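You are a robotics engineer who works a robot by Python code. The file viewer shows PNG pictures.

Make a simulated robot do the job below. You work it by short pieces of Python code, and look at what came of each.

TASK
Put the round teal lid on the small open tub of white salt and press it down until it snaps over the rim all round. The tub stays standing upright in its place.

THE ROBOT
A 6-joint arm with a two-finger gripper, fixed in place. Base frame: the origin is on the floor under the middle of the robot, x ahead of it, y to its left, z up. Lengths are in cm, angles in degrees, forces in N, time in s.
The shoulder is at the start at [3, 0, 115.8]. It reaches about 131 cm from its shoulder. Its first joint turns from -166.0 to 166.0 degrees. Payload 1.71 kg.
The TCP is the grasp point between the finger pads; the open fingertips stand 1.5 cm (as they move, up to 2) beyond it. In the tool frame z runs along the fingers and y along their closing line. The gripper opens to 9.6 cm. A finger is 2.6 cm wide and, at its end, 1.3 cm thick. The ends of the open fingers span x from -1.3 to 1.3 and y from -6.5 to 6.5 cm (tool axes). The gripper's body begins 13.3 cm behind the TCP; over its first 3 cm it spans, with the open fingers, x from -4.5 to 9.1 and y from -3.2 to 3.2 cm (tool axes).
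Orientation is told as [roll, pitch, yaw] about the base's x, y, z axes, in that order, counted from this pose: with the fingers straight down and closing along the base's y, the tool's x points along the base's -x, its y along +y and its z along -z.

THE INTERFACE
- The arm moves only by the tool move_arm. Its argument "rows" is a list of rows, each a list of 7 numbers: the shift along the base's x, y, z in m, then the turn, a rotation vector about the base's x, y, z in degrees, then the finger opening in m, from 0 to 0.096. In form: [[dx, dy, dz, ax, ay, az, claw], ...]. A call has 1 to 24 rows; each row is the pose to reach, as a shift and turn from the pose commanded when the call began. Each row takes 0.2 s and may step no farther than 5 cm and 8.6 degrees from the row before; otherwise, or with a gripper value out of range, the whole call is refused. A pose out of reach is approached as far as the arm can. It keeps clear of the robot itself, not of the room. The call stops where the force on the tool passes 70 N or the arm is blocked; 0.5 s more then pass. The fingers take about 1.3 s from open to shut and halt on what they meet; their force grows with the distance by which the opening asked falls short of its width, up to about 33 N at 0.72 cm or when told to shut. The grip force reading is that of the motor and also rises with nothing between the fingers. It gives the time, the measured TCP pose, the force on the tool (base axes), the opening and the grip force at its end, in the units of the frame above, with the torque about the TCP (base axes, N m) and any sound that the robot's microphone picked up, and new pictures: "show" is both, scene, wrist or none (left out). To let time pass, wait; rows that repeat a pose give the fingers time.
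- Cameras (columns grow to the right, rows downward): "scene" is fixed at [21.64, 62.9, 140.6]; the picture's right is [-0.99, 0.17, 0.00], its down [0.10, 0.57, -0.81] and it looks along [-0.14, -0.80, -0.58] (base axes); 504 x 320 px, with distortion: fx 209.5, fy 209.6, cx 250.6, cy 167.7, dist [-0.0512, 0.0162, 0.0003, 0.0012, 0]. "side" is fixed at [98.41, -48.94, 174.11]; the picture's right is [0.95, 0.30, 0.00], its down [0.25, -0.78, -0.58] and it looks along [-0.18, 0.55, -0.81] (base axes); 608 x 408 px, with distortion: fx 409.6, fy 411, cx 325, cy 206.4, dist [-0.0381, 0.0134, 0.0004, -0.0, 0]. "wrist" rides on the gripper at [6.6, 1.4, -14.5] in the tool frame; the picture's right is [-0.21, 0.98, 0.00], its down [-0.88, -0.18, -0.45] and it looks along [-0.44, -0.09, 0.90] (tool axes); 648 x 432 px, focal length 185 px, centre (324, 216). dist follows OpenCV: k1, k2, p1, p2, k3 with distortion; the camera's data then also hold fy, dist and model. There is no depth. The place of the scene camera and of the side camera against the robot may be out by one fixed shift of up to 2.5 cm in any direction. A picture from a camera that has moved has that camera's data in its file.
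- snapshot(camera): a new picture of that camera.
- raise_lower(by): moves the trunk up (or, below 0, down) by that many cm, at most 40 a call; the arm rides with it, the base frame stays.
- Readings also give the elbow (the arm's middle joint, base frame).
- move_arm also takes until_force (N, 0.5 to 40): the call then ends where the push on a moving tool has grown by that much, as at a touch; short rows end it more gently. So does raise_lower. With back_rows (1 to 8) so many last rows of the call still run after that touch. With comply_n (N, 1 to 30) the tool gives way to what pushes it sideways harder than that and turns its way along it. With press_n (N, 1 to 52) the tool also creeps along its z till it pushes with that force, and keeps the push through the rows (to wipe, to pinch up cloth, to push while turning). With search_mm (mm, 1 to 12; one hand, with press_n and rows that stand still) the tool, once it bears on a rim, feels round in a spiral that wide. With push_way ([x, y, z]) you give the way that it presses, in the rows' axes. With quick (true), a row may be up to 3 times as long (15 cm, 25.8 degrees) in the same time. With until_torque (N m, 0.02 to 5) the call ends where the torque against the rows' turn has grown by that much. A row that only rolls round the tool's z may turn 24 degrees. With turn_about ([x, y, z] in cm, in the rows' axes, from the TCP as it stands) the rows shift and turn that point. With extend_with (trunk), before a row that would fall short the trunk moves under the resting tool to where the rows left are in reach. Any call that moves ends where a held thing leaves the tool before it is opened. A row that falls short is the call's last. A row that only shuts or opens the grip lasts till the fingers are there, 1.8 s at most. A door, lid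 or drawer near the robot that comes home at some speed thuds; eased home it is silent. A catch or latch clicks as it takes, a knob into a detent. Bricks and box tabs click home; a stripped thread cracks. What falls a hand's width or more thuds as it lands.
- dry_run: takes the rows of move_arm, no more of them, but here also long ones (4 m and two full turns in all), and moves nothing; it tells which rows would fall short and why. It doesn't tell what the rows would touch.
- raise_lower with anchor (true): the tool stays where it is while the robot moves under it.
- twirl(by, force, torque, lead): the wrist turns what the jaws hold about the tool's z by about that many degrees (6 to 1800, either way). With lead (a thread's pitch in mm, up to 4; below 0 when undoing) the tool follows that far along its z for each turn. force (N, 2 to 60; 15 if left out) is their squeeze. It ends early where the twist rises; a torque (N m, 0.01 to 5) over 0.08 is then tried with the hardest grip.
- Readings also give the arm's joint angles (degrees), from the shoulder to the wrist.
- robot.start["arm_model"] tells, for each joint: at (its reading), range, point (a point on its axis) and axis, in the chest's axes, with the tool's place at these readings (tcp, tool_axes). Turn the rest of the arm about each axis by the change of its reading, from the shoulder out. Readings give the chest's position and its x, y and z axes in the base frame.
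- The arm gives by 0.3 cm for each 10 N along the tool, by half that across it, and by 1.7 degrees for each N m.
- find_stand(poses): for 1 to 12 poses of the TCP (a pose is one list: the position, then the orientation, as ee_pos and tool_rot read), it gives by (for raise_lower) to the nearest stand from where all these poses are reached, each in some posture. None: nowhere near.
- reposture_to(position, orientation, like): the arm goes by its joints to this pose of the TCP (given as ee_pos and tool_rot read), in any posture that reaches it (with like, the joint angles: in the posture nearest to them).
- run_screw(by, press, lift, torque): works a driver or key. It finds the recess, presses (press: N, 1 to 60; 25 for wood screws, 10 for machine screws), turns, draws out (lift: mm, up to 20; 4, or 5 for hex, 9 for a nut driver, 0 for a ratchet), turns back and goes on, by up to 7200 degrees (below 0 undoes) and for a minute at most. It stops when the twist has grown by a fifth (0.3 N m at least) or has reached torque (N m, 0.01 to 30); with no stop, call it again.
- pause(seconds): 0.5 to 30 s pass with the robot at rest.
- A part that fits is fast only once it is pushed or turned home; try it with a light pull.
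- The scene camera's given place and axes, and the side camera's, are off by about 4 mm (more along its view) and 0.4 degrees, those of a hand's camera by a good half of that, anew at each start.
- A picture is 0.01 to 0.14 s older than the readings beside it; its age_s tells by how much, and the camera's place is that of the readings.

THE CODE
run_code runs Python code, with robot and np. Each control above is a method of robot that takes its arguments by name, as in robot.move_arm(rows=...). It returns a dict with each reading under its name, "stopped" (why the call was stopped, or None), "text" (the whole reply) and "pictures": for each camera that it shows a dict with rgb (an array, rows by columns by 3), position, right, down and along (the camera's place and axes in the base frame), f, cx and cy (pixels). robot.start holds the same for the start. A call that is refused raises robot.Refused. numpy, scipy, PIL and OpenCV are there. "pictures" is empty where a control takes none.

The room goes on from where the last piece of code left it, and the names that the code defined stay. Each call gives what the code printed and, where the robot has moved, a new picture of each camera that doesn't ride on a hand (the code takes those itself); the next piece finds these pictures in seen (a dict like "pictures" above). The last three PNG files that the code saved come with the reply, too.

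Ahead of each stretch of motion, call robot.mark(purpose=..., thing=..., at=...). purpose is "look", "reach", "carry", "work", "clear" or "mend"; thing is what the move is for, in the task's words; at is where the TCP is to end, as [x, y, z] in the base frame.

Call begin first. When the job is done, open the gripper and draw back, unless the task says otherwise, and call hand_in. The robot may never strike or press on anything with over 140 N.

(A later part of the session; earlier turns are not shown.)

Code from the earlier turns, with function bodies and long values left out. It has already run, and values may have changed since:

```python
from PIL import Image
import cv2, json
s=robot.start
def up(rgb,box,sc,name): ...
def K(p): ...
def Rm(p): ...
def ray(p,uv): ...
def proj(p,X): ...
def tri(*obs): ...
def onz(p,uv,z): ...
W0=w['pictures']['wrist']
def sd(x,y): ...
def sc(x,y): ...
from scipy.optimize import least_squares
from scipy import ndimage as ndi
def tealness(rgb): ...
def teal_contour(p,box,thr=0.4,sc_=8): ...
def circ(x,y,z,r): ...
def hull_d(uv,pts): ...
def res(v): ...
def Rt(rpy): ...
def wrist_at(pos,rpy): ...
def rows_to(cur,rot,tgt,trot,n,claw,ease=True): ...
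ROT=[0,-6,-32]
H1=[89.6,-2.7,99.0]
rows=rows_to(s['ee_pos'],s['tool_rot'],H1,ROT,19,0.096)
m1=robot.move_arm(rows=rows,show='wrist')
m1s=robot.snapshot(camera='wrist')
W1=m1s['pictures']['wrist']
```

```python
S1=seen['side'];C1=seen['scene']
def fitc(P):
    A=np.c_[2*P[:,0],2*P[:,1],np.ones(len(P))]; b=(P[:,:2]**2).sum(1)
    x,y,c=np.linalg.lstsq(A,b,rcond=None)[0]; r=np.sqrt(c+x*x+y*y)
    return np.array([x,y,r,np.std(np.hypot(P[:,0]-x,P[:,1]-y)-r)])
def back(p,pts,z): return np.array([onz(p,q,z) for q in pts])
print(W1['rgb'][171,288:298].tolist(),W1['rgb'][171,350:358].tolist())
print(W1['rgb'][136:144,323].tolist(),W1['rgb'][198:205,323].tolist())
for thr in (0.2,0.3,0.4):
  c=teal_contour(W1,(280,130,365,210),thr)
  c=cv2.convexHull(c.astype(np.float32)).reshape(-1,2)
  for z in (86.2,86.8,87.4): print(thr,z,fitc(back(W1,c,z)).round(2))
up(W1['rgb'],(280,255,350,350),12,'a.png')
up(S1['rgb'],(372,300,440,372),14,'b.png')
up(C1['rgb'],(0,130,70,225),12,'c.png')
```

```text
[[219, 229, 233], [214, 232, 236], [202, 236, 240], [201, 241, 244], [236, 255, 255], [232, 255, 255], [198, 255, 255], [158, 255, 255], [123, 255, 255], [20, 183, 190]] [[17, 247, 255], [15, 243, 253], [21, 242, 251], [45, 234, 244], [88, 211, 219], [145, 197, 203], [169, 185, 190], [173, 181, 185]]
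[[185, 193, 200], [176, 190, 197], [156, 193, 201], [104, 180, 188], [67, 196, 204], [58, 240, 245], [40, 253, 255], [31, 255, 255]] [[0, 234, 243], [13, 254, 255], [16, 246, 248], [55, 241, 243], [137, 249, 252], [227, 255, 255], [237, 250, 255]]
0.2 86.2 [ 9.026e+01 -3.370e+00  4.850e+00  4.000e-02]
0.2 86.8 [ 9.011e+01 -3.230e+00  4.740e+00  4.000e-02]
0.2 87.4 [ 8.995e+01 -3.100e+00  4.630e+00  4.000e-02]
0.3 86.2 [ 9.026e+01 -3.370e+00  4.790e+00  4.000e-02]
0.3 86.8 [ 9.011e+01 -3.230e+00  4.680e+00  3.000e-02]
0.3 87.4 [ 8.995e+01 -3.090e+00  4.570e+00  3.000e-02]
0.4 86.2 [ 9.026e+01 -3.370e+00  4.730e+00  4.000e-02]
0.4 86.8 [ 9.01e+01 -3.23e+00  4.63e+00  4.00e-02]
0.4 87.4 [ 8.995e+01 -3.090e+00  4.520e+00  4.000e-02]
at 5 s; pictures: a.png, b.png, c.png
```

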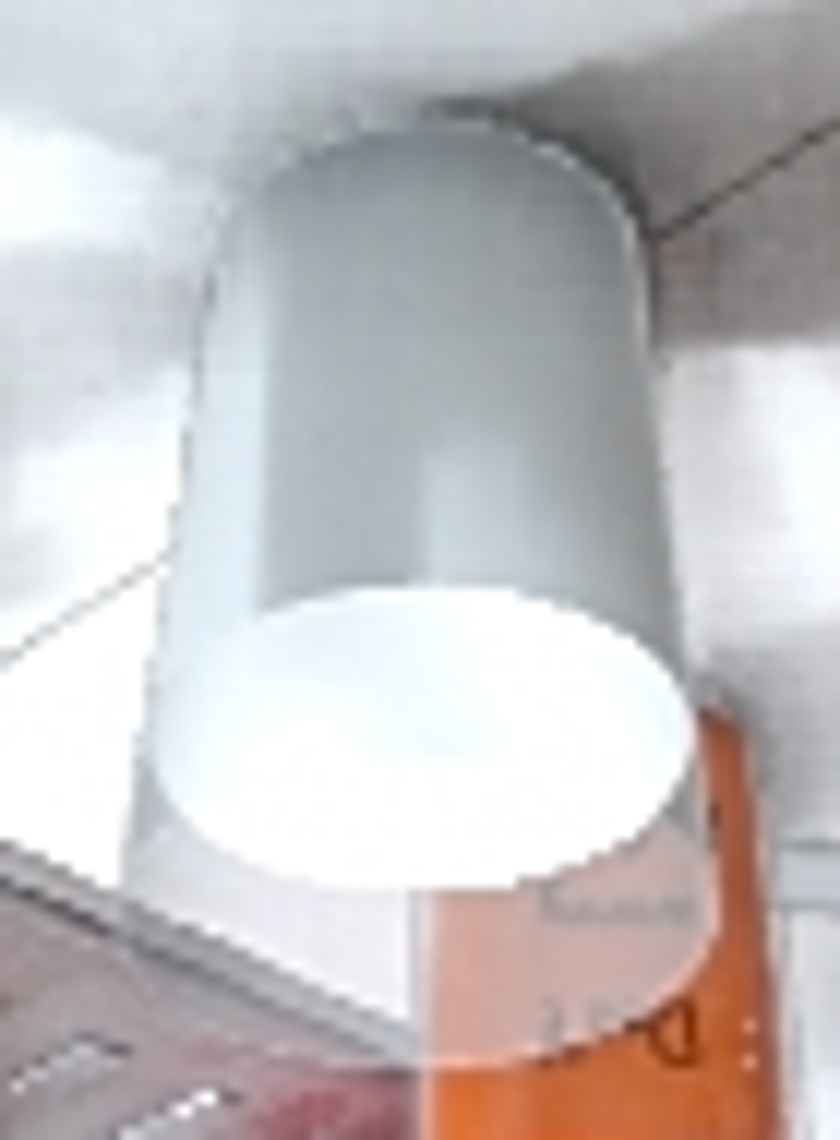

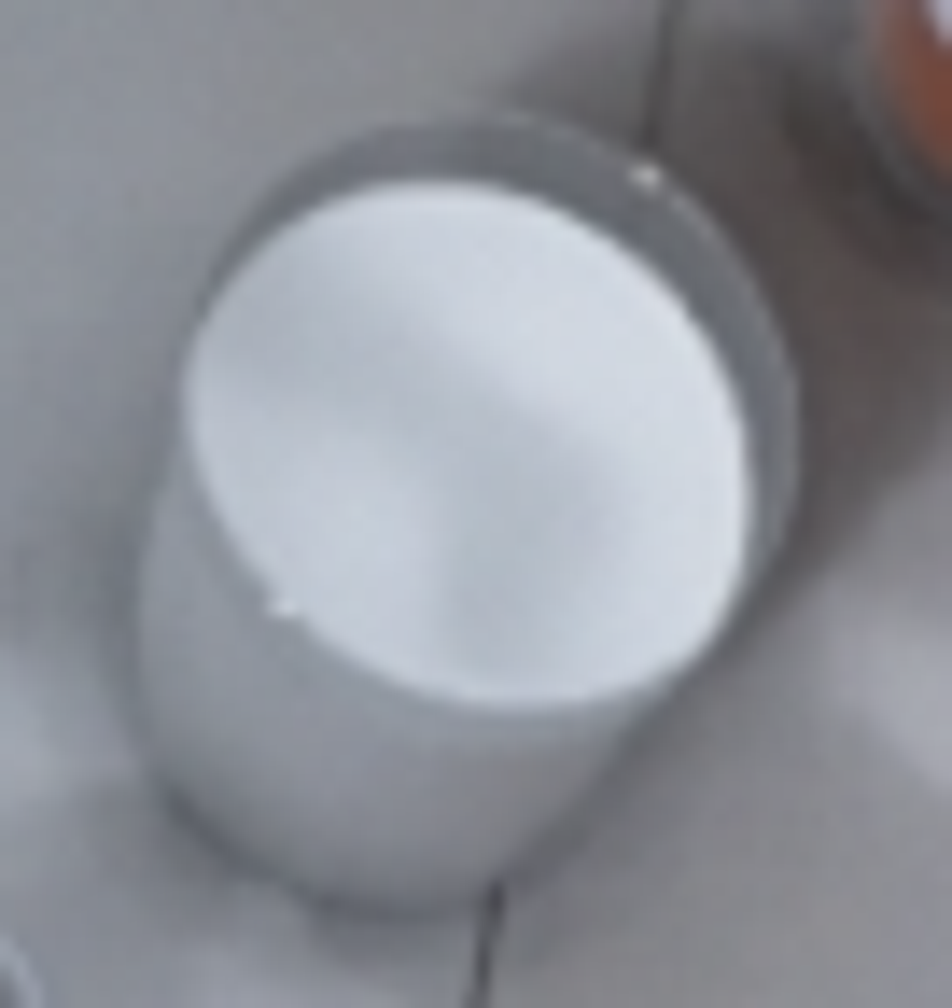

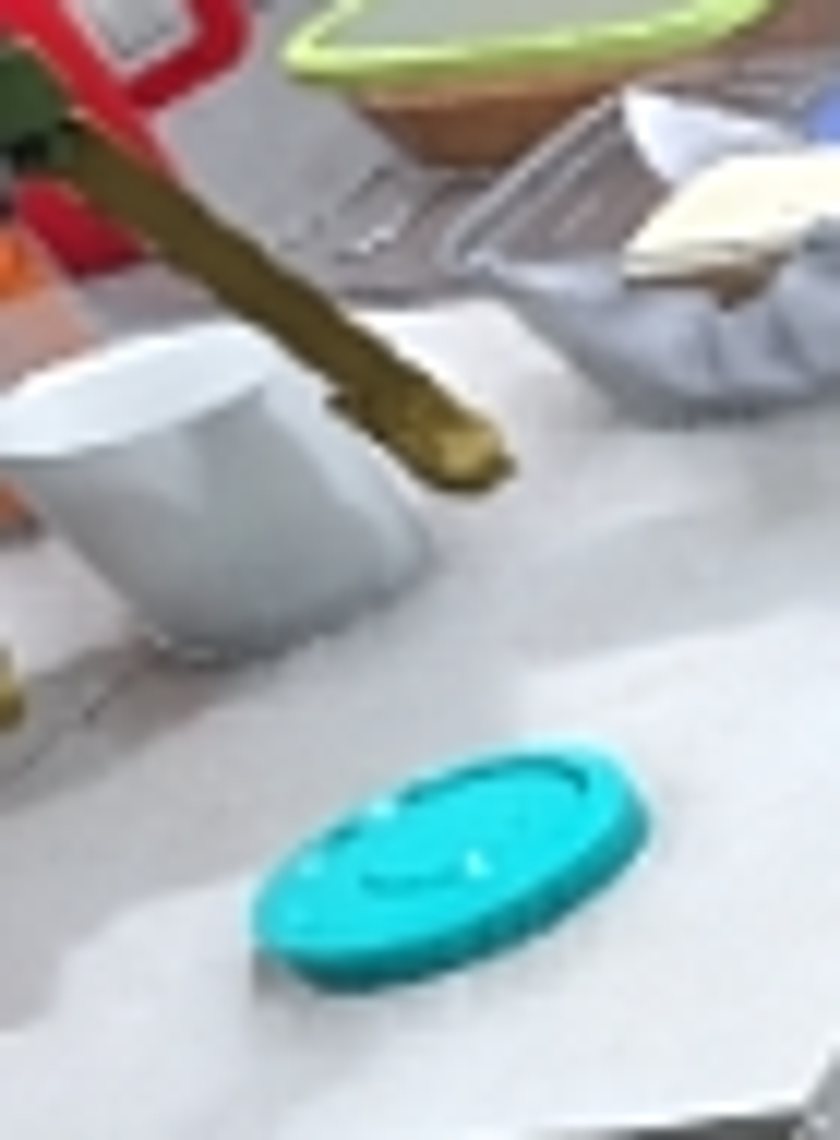

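```python
cmd=np.array(H1); 
def go(tgt,n,claw,rot=None,ease=True,**kw):
    global cmd,crot
    rot=crot if rot is None else rot
    rows=rows_to(cmd,crot,tgt,rot,n,claw,ease)
    m=robot.move_arm(rows=rows,**kw)
    cmd=np.array(tgt,float); crot=list(rot)
    print(m['text']); return m
crot=list(ROT)
m2=go([89.95,-3.05,91.0],6,0.096)
W2=robot.snapshot(camera='wrist')['pictures']['wrist']
print({a:b for a,b in W2.items() if a!='rgb'})
up(W2['rgb'],(230,120,420,280),6,'a.png')
up(W2['rgb'],(230,260,420,432),5,'b.png')
S2=robot.snapshot(camera='side')['pictures']['side']
up(S2['rgb'],(310,205,400,295),11,'c.png')
```

```text
time: 6.4
ee_pos: [89.77, -3.22, 90.85]
tool_rot: [0.0, -6.0, -31.8]
ft_force: [-0.2, -0.9, 0.7]
wrist_torque: [-0.04, 0.02, -0.03]
grip_width: 9.61
grasp_force: 0.1
joint angles: [1.2, 50.0, 0.0, 131.5, -3.0, 84.0, 30.8]
elbow: [41.35, -0.81, 147.87]
joints allow a turn about the tool's z of: [140.0, -200.0]
trunk travel left (down, up): [-32.5, 6.5]
chest position: [1.87, 0.08, 115.77]
chest axes: [[0.9999, 0.0, -0.0161], [0.0, 1.0, 0.0], [0.0161, 0.0, 0.9999]]
{'position': array([ 83.79,   2.39, 104.56]), 'right': array([0.6906, 0.723 , 0.0213]), 'down': array([ 0.6043, -0.5929,  0.5323]), 'along': array([ 0.3974, -0.3547, -0.8464]), 'f': 184.6, 'cx': 324.0, 'cy': 216.0, 'age_s': 0.023}
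at 6 s; pictures: scene, side, a.png, b.png, c.png
```

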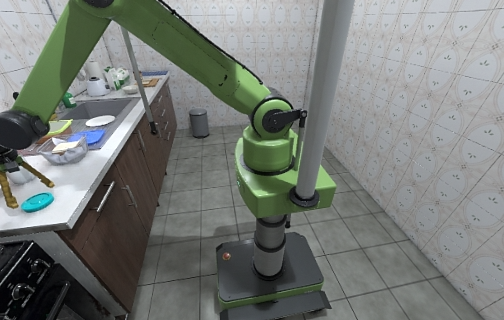

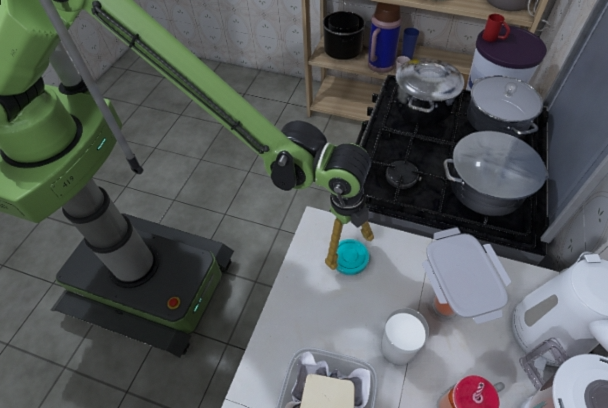

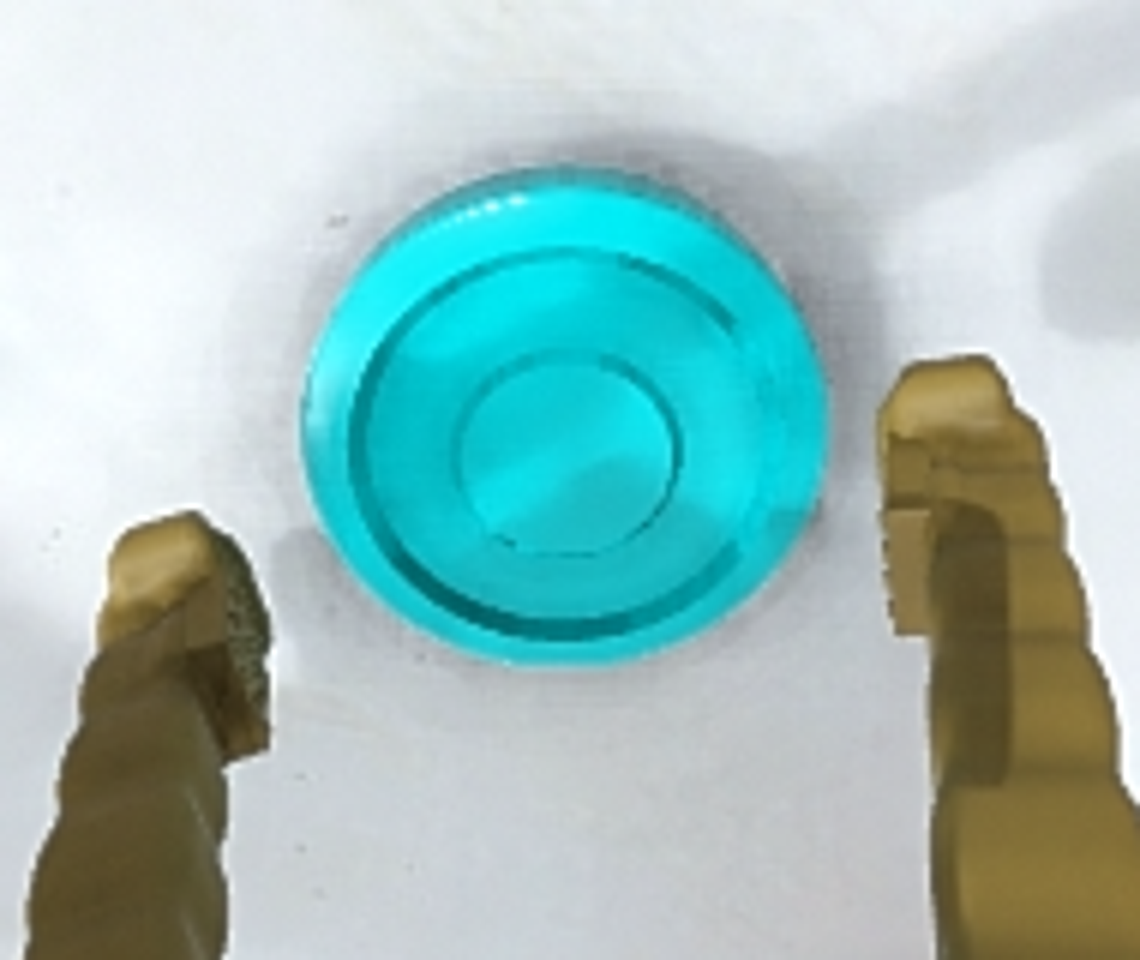

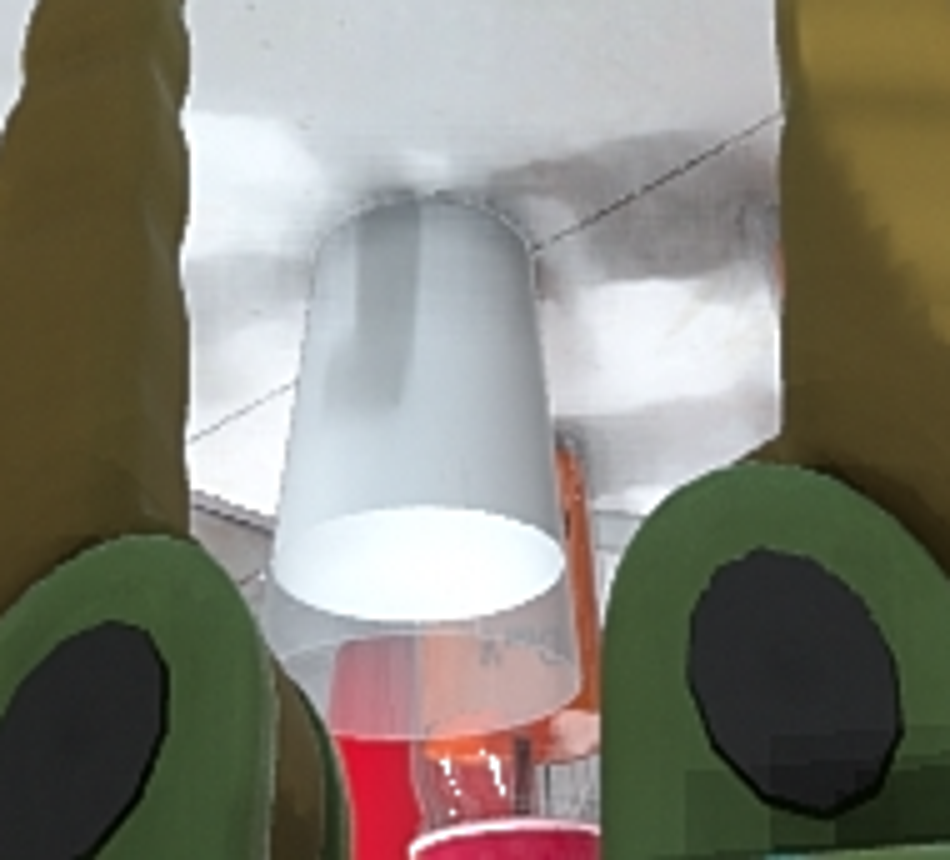

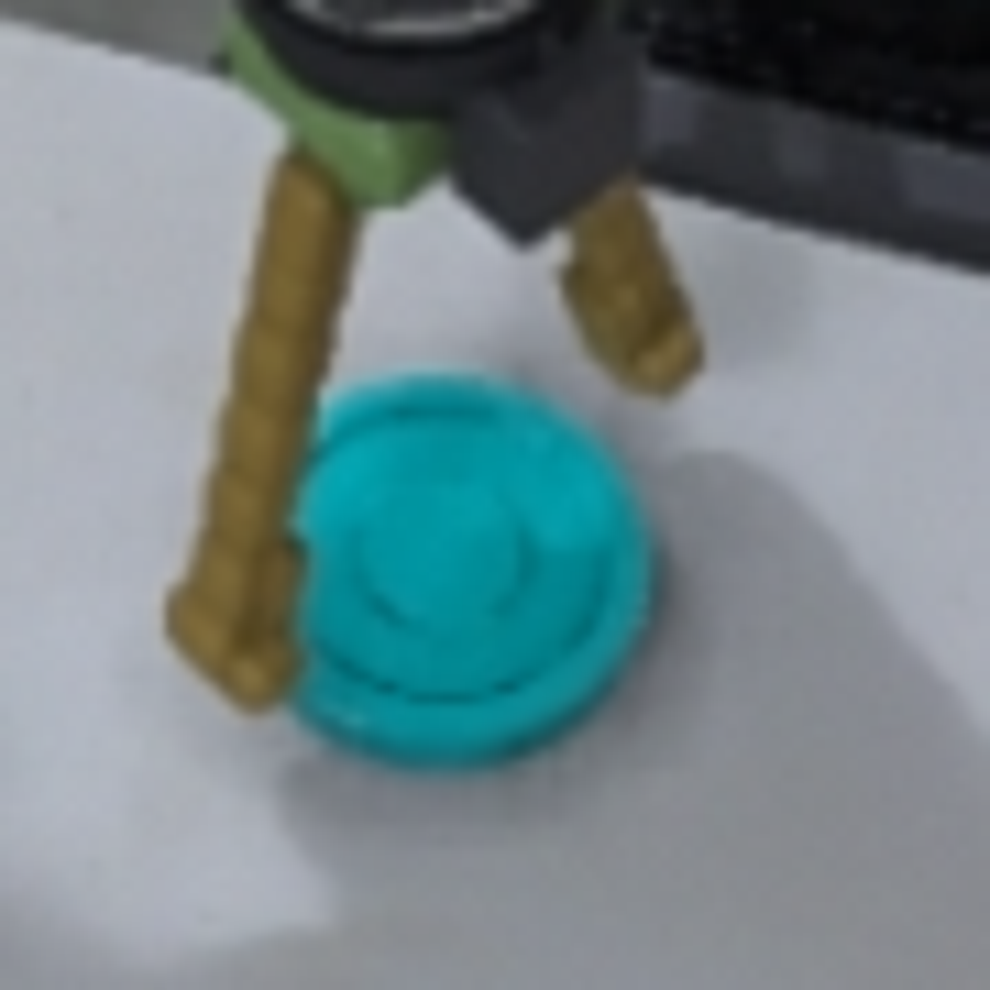

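```python
def tcp_from_cam(p):
    # tool axes from camera axes using the start relation
    Rtc=Rm(W0)@Rt(s['tool_rot'])  # cam<-tool
    R=Rm(p).T@Rtc
    return p['position']-R@np.array([6.6,1.4,-14.5]),R
for p,m in ((W0,s),(W1,m1),(W2,m2)): print(tcp_from_cam(p)[0].round(2),m['ee_pos'])
def samp(img,uv): return ndi.map_coordinates(img,[uv[...,1],uv[...,0]],order=3,mode='nearest')
def edge_pts(img,uv,c,w=2.5,sign=0):
    # strongest gradient along the outward normal of the closed curve uv
    t=np.roll(uv,-1,0)-np.roll(uv,1,0); n=np.c_[t[:,1],-t[:,0]]; n/=np.linalg.norm(n,axis=1)[:,None]
    n*=np.sign(((uv-c)*n).sum(1))[:,None]
    ss=np.arange(-w,w+.01,.1); out=[];st=[]
    for q,nn in zip(uv,n):
        tt=np.array([-nn[1],nn[0]])
        pr=np.mean([samp(img,q+k*tt+ss[:,None]*nn) for k in (-1,0,1)],0)
        g=np.gradient(pr); g=np.abs(g) if sign==0 else g*sign
        i=g.argmax(); out.append(q+ss[i]*nn); st.append(g[i]*10)
    return np.array(out),np.array(st)
def jac(f,h=.02): return lambda v:np.array([(f(v+e*h)-f(v-e*h))/(2*h) for e in np.eye(len(v))]).T
obs=[]
for p in (W1,W2):
    uv=proj(p,circ(89.95,-3.1,87.3,4.5)); e,st=edge_pts(p['rgb'][...,0].astype(float),uv,uv.mean(0),3,+1)
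    obs.append((p,e[st>25]))
def res(v):
    x,y,z,r=v; P=np.r_[circ(x,y,z,r),circ(x,y,z-0.9,r)]
    return np.concatenate([hull_d(proj(p,P),e) for p,e in obs])
r=least_squares(res,[89.95,-3.1,87.3,4.5],jac=jac(res),loss='soft_l1',f_scale=.3); print('lid',r.x.round(3),np.std(r.fun))
lidfit=r.x
# specks on the counter
def dark(p,u,v,k=3):
    g=p['rgb'].astype(float).mean(2)[v-k:v+k+1,u-k:u+k+1]; g=np.clip(np.median(g)-g-4,0,None); yy,xx=np.mgrid[-k:k+1,-k:k+1]
    return (u+(g*xx).sum()/g.sum(),v+(g*yy).sum()/g.sum())
print('speck',tri((W1,dark(W1,295,145)),(W2,dark(W2,286,156))))
# salt circle and rim
ob2=[]
for p in (W1,W2):
    im=cv2.resize(p['rgb'],None,fx=1,fy=1)
a1=np.array([(160,750),(200,820),(300,872),(420,888),(540,877),(640,825),(695,745),(660,665),(560,603),(430,587),(300,606)])/12+[280,255]-.5
a2=np.array([(273,572),(310,603),(400,621),(480,616),(545,590),(566,560),(530,527),(430,507),(330,521)])/5+[230,260]-.5
r1=np.array([(720,910),(690,975),(600,1035),(500,1060),(400,1067),(280,1055),(122,890),(170,825),(670,820)])/12+[280,255]-.5
r2=np.array([(581,685),(540,718),(470,735),(400,740),(340,735),(300,655),(370,635),(440,630),(520,640)])/5+[230,260]-.5
def cd(p,c,pts): return hull_d(proj(p,circ(*c)),pts)
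def res(v):
    x,y,z1,ra,z2,rb=v
    return np.r_[cd(W1,(x,y,z1,ra),a1),cd(W2,(x,y,z1,ra),a2),cd(W1,(x,y,z2,rb),r1),cd(W2,(x,y,z2,rb),r2)]
r=least_squares(res,[105,-20,95,4,97.5,4.2],jac=jac(res),loss='soft_l1',f_scale=.3); print('tub',r.x.round(3),np.std(r.fun)); tubfit=r.x
def overlay(p,curves,box,scl,name):
    im=Image.fromarray(p['rgb']).crop(box); im=np.array(im.resize((int(im.width*scl),int(im.height*scl)),Image.BICUBIC))
    for P,col in curves:
        for q in ((proj(p,P)+.5-box[:2])*scl-.5)[::2]: cv2.circle(im,(int(round(q[0])),int(round(q[1]))),1,col,-1)
    Image.fromarray(im).save(name)
x,y,z1,ra,z2,rb=tubfit
cv=[(circ(x,y,z1,ra),(255,0,0)),(circ(x,y,z2,rb),(0,0,255))]
overlay(W1,cv,(280,255,350,350),10,'a.png');overlay(W2,cv,(270,290,360,420),8,'b.png')
x,y,z,rr=lidfit
T,R=tcp_from_cam(W2)
pad=[np.array([T+R@np.array([a,sg*4.8,0]) for a in np.linspace(-1.3,1.3,30)]) for sg in (1,-1)]
pad2=[np.array([T+R@np.array([a,sg*b,1.5]) for a in np.linspace(-1.3,1.3,30)]) for sg in (1,-1) for b in (5.2,6.5)]
overlay(W2,[(circ(x,y,z,rr),(255,0,0))]+[(q,(0,0,255)) for q in pad]+[(q,(255,0,255)) for q in pad2],(230,120,420,280),6,'c.png')
```

```text
[ 46.05  28.42 117.53] [46.01, 28.33, 117.82]
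[89.47 -2.66 98.83] [89.43, -2.72, 99.07]
[89.89 -3.02 90.8 ] [89.77, -3.22, 90.85]
lid [89.931 -3.039 87.538  4.446] 0.563655724618603
speck (array([85.06995933, -3.74079561, 84.46817477]), [0.01, 0.01])
tub [105.672 -20.207  94.689   3.917  97.097   4.098] 0.26688278184224284
at 6 s; pictures: a.png, b.png, c.png
```

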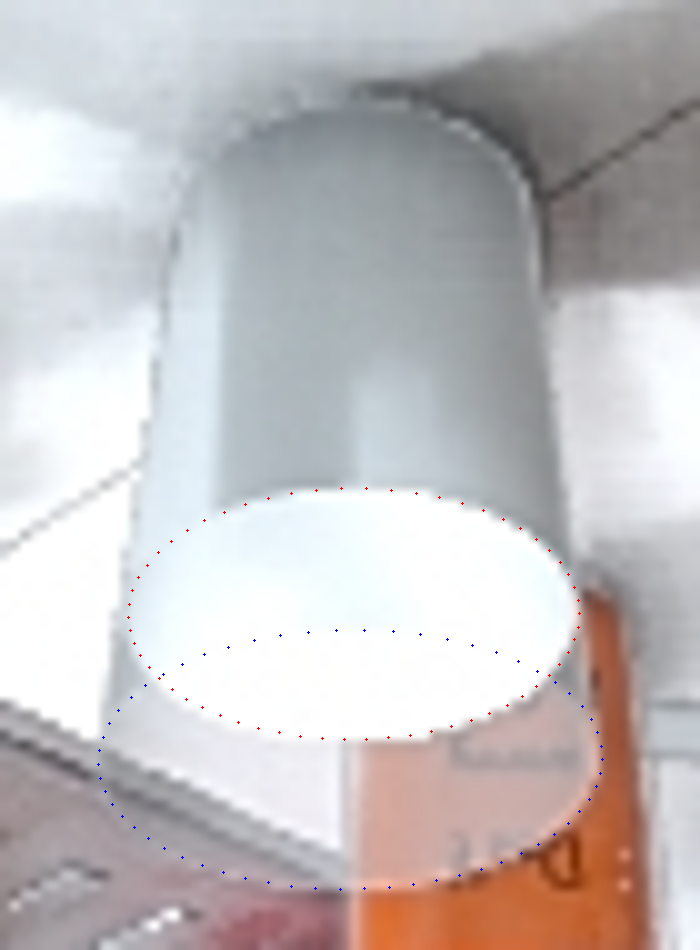

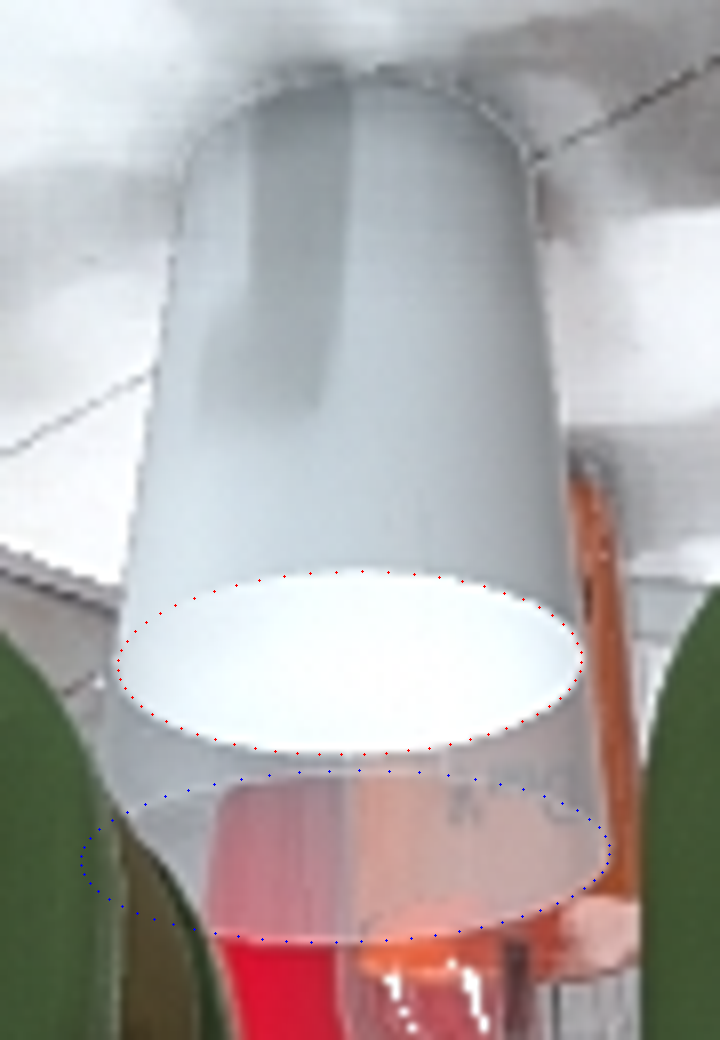

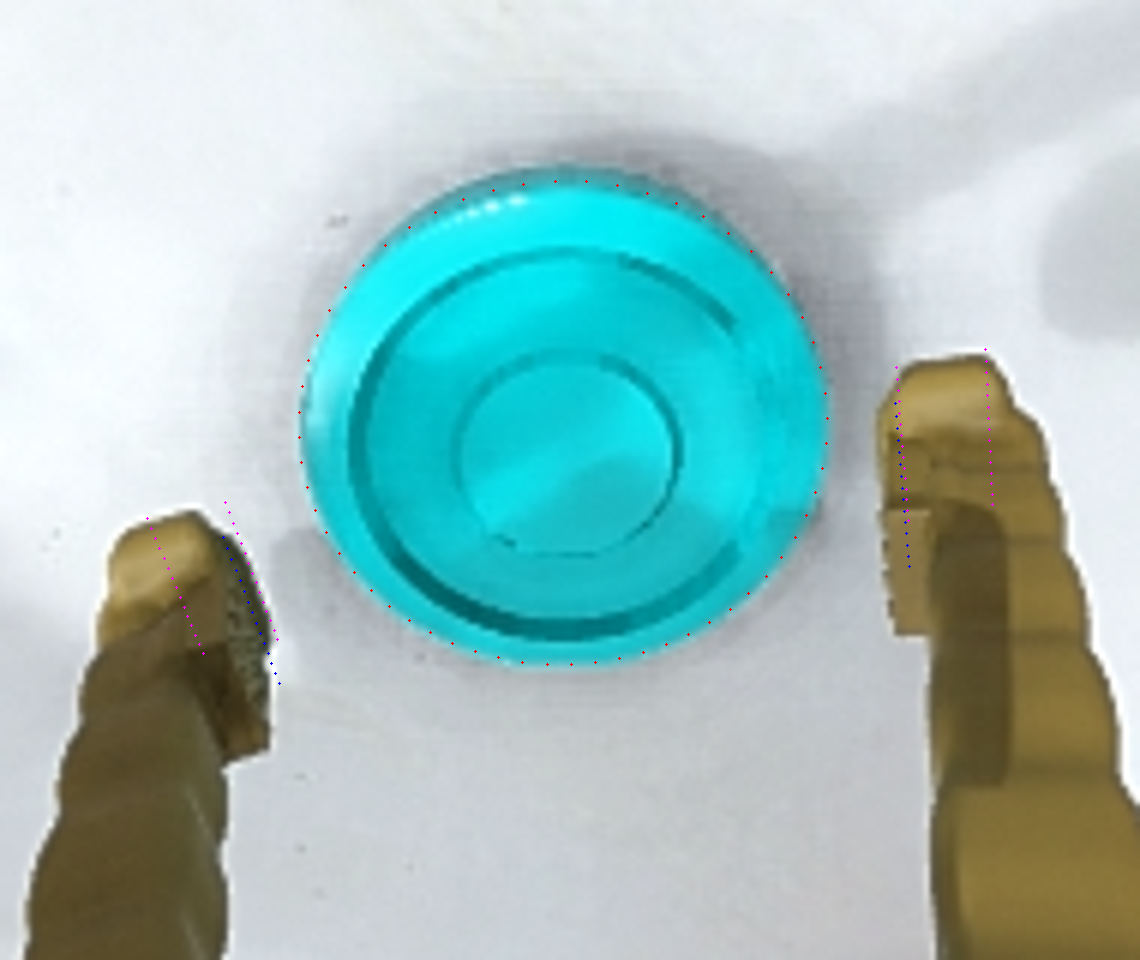

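```python
def line_pts(p,A,B,z,mode,n=40,w=3):
    P=np.linspace([*A,z],[*B,z],n); uv=proj(p,P); g=p['rgb'].astype(float).mean(2)
    t=uv[-1]-uv[0]; t/=np.linalg.norm(t); nn=np.array([-t[1],t[0]]); ss=np.arange(-w,w+.01,.1); out=[]
    for q in uv:
        if not(5<q[0]<643 and 5<q[1]<427): continue
        pr=np.mean([samp(g,q+k*t+ss[:,None]*nn) for k in (-2,-1,0,1,2)],0)
        i=pr.argmin() if mode=='dark' else np.abs(np.gradient(pr)).argmax()
        out.append(q+ss[i]*nn)
    return np.array(out)
def seg(a,b): return onz(W1,a,86.3)[:2],onz(W1,b,86.3)[:2]
for name,(A,B),mode in (('seam',seg((337,272),(380,246)),'dark'),('front',seg((250,52),(160,192)),'edge'),('side',seg((350,48),(440,190)),'edge')):
    e1=line_pts(W1,A,B,86.3,mode);e2=line_pts(W2,A,B,86.3,mode,w=5)
    t=(B-A)/np.linalg.norm(B-A); nn=np.array([-t[1],t[0]])
    out=[]
    for z in (85.5,86,86.5,87):
        P1=back(W1,e1,z)[:,:2]-A;P2=back(W2,e2,z)[:,:2]-A
        c=np.polyfit(P1@t,P1@nn,1); out.append(np.median(P2@nn-np.polyval(c,P2@t)))
    print(name,A.round(1),B.round(1),np.round(out,3),np.polyfit(out,[85.5,86,86.5,87],1)[1].round(2))
```

```text
seam [107.6 -15.9] [108.   -5.4] [-0.235 -0.045  0.145  0.335] 86.12
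front [75.1  0.4] [ 75.1 -23.2] [0.032 0.108 0.184 0.26 ] 85.29
side [82.3  8.4] [105.   8.] [ 0.062  0.008 -0.047 -0.102] 86.07
at 6 s; pictures: none, as the robot has not moved
```

```python
Rr=Rt(ROT); ty=Rr[:,1]
dxy=np.array([lidfit[0],lidfit[1],0])-np.r_[tcp_from_cam(W2)[0][:2],0]+0.17*ty-np.r_[1.0*Rr[:2,2],0]
print(dxy)
zs=[-0.3,-0.75,-1.25,-1.7,-2.05,-2.35,-2.55,-2.7,-2.82,-2.94,-3.06,-3.18,-3.3,-3.42,-3.54]
rows=[[float(dxy[0]/100*min(1,(i+1)/3)),float(dxy[1]/100*min(1,(i+1)/3)),z/100,0,0,0,0.096] for i,z in enumerate(zs)]
last=list(rows[-1]); last[2]+=0.0015; rows.append(last)
m3=robot.move_arm(rows=rows,until_force=2.0,back_rows=1)
print(m3['text'])
W3=robot.snapshot(camera='wrist')['pictures']['wrist']
print(tcp_from_cam(W3)[0])
up(W3['rgb'],(230,140,420,300),6,'a.png')
S3=robot.snapshot(camera='side')['pictures']['side']
up(S3['rgb'],(310,205,400,295),10,'b.png')
C3=robot.snapshot(camera='scene')['pictures']['scene']
up(C3['rgb'],(0,160,80,230),12,'c.png')
```

```text
[ 3.81997864e-02  1.79031357e-01 -5.89805982e-19]
time: 10.7
ee_pos: [89.89, -2.81, 87.58]
tool_rot: [0.0, -6.0, -31.8]
ft_force: [0.0, 0.1, -0.4]
wrist_torque: [-0.01, 0.02, 0.03]
grip_width: 9.61
grasp_force: 0.0
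joint angles: [1.0, 52.6, 0.0, 133.9, -3.0, 84.0, 31.0]
elbow: [42.29, -0.63, 146.12]
joints allow a turn about the tool's z of: [140.0, -200.0]
a touch in row 15; it went on from row 16
trunk travel left (down, up): [-32.5, 6.5]
chest position: [1.84, 0.09, 115.77]
chest axes: [[0.9999, 0.0, -0.0158], [0.0, 1.0, -0.0001], [0.0158, 0.0001, 0.9999]]
[89.93660703 -2.80478849 87.57204055]
at 11 s; pictures: scene, side, a.png, b.png, c.png
```

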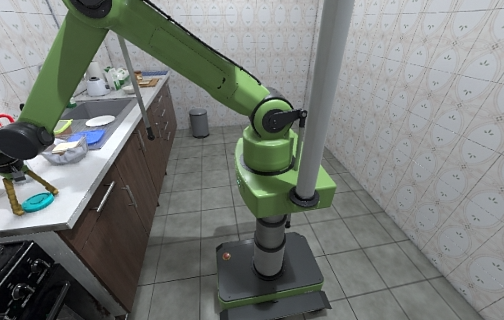

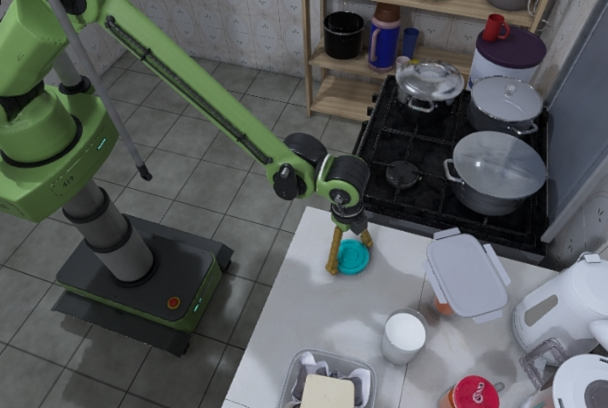

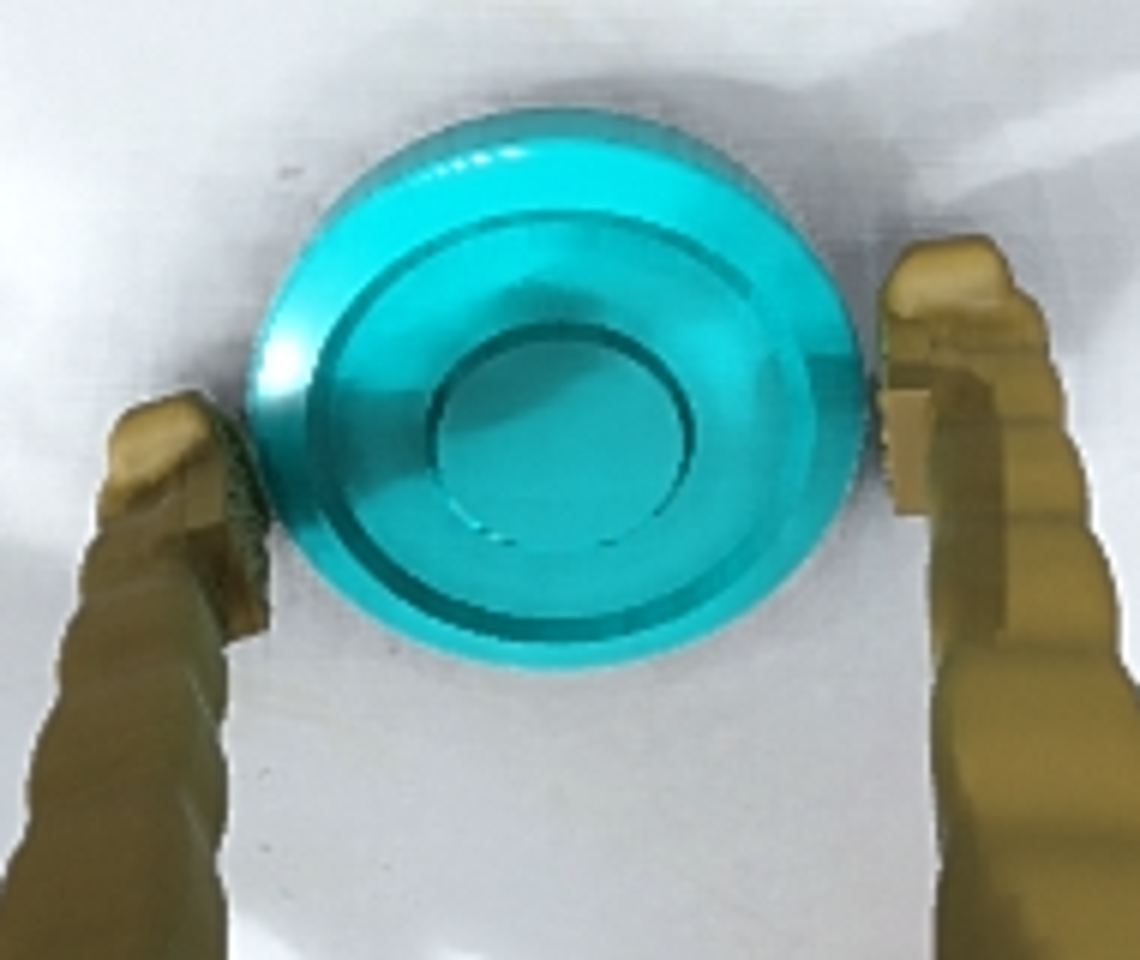

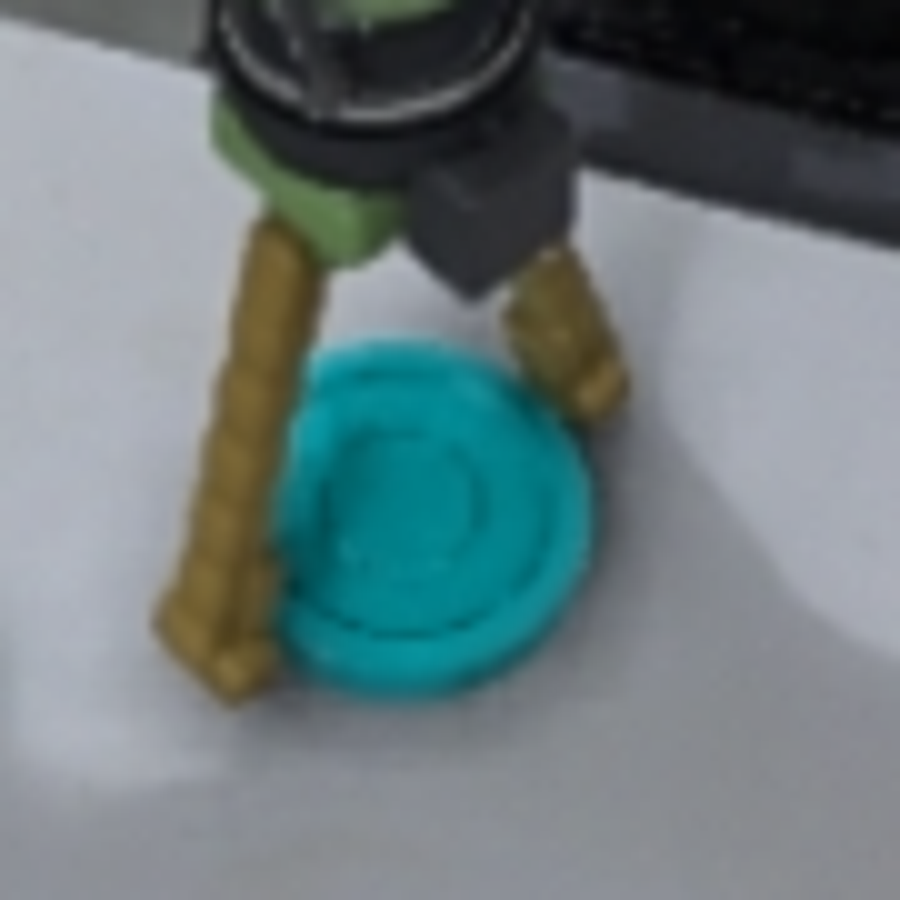

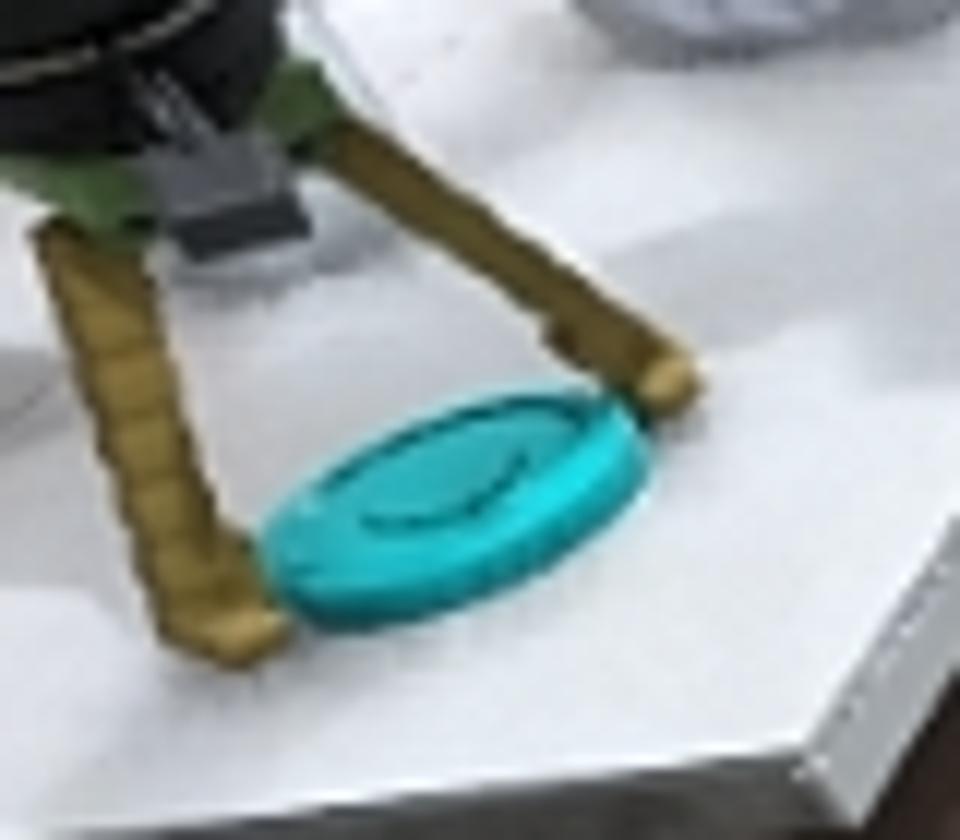

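```python
CL=0.080
m4=robot.move_arm(rows=[[0,0,0,0,0,0,CL]])
print(m4['text'])
W4=robot.snapshot(camera='wrist')['pictures']['wrist']
print(tcp_from_cam(W4)[0])
up(W4['rgb'],(230,140,420,300),6,'a.png')
C4=robot.snapshot(camera='scene')['pictures']['scene']
up(C4['rgb'],(0,160,80,230),12,'c.png')
```

```text
time: 11.6
ee_pos: [89.87, -2.81, 87.55]
tool_rot: [-0.2, -6.0, -32.3]
ft_force: [-0.1, -0.2, 0.0]
mean force: [0.21, 0.02, 0.13]
wrist_torque: [-0.03, 0.01, 0.0]
grip_width: 9.0
grasp_force: 29.8
joint angles: [1.0, 52.7, 0.0, 133.9, -3.1, 84.1, 31.5]
elbow: [42.29, -0.63, 146.12]
joints allow a turn about the tool's z of: [140.0, -200.0]
trunk travel left (down, up): [-32.5, 6.5]
chest position: [1.85, 0.08, 115.77]
chest axes: [[0.9999, 0.0, -0.0159], [0.0, 1.0, 0.0], [0.0159, 0.0, 0.9999]]
[89.85845139 -2.74828003 87.55237136]
at 12 s; pictures: scene, side, a.png, c.png
```

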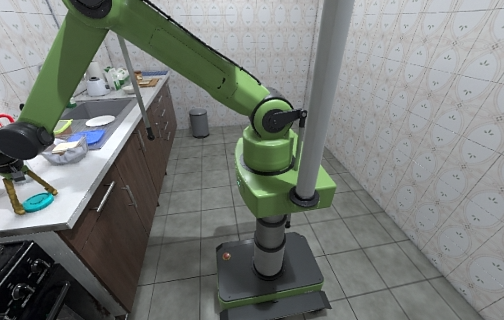

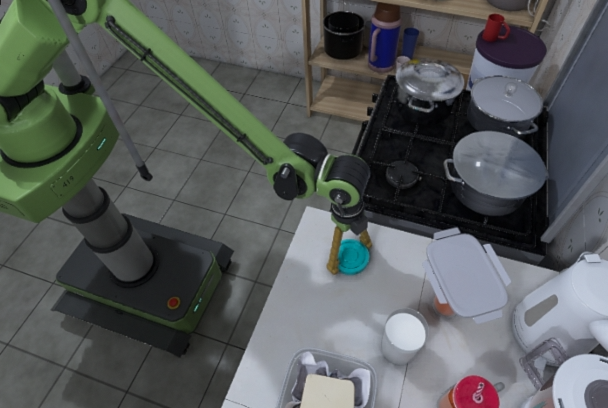

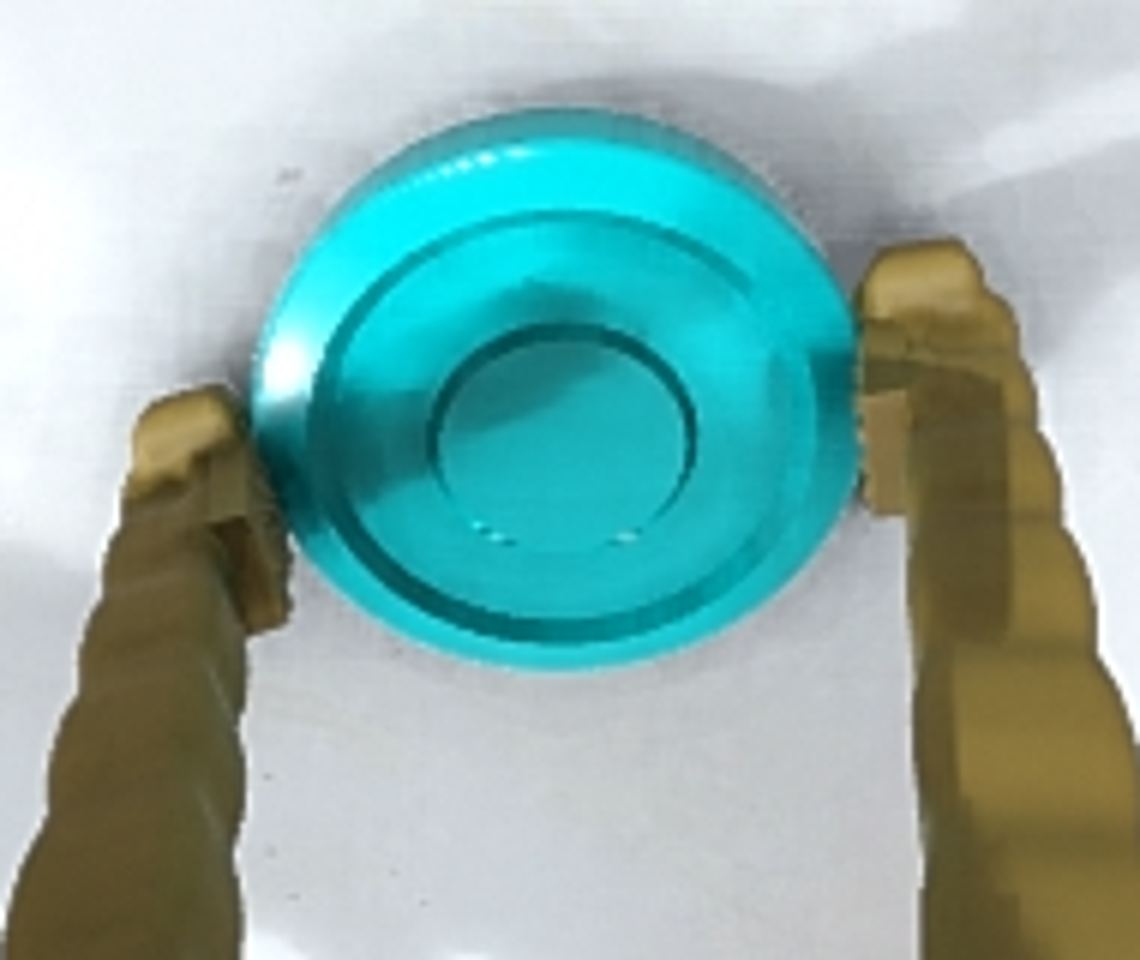

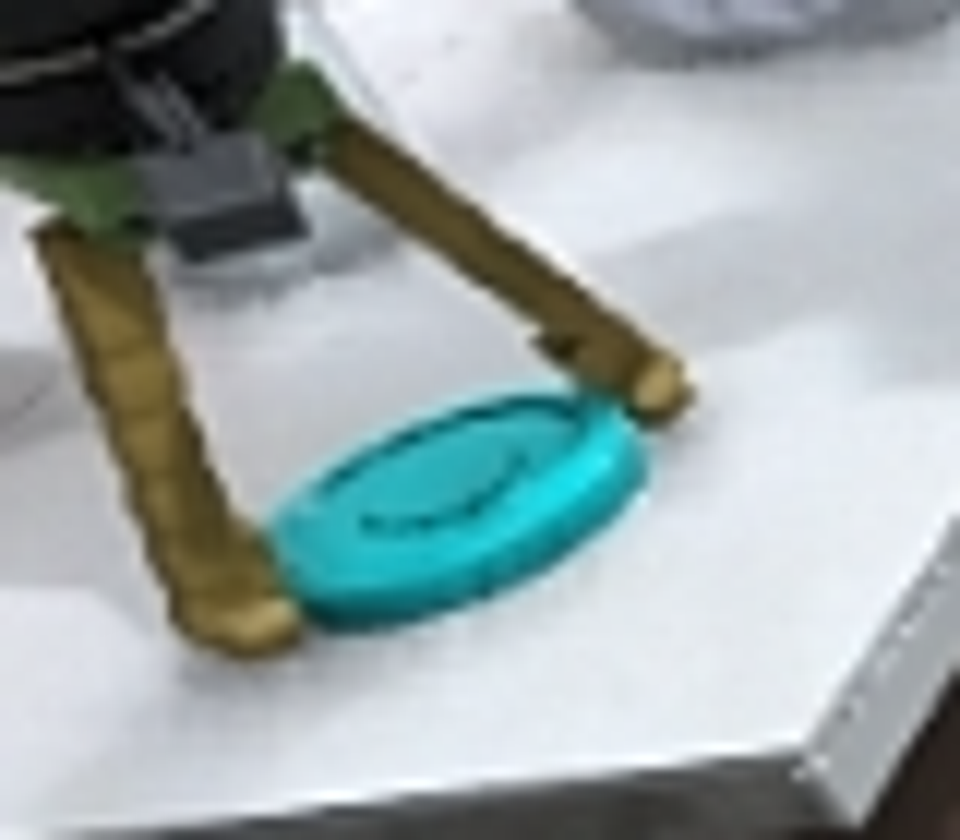

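```python
cmd=np.array([89.92,-2.82,87.58])
def bez(ctrl,n,claw,rv=(0,0,0)):
    # rows along a Bezier curve (shifts in cm from the current command)
    from math import comb
    C=np.array([[0,0,0]]+[list(c) for c in ctrl],float); k=len(C)-1; out=[]
    for i in range(1,n+1):
        t=i/n; t=t*t*(3-2*t)
        P=sum(comb(k,j)*(1-t)**(k-j)*t**j*C[j] for j in range(k+1))
        cl=claw(i/n) if callable(claw) else claw
        out.append([*map(float,P/100),*[float(a*t) for a in rv],float(cl)])
    return out
tgt=np.array([96.7,-10.4,101.5]); d=tgt-cmd
robot.mark(purpose='carry',thing='round teal lid',at=[105.6,-20.0,98.3])
m5=robot.move_arm(rows=bez([[0,0,d[2]*0.75],d],10,CL)); cmd=tgt
print(m5['text'])
W5=robot.snapshot(camera='wrist')['pictures']['wrist']
print(tcp_from_cam(W5)[0])
up(W5['rgb'],(230,140,420,350),5,'a.png')
x,y,z1,ra,z2,rb=tubfit
overlay(W5,[(circ(x,y,z1,ra),(255,0,0)),(circ(x,y,z2,rb),(0,0,255))],(270,235,370,335),10,'b.png')
C5=robot.snapshot(camera='scene')['pictures']['scene']
up(C5['rgb'],(0,120,80,200),12,'c.png')
```

```text
time: 14.2
ee_pos: [96.51, -10.51, 101.56]
tool_rot: [0.1, -5.8, -32.3]
ft_force: [-0.2, 0.3, -0.8]
wrist_torque: [-0.02, -0.02, 0.03]
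grip_width: 9.0
grasp_force: 29.1
joint angles: [5.8, 50.0, 0.0, 115.4, -2.5, 83.9, 26.7]
elbow: [41.01, -3.84, 147.84]
joints allow a turn about the tool's z of: [140.0, -190.0]
trunk travel left (down, up): [-32.5, 6.5]
chest position: [1.86, 0.08, 115.77]
chest axes: [[0.9999, 0.0, -0.016], [0.0, 1.0, 0.0], [0.016, 0.0, 0.9999]]
[ 96.51492701 -10.39428958 101.42484171]
at 14 s; pictures: scene, side, a.png, b.png, c.png
```

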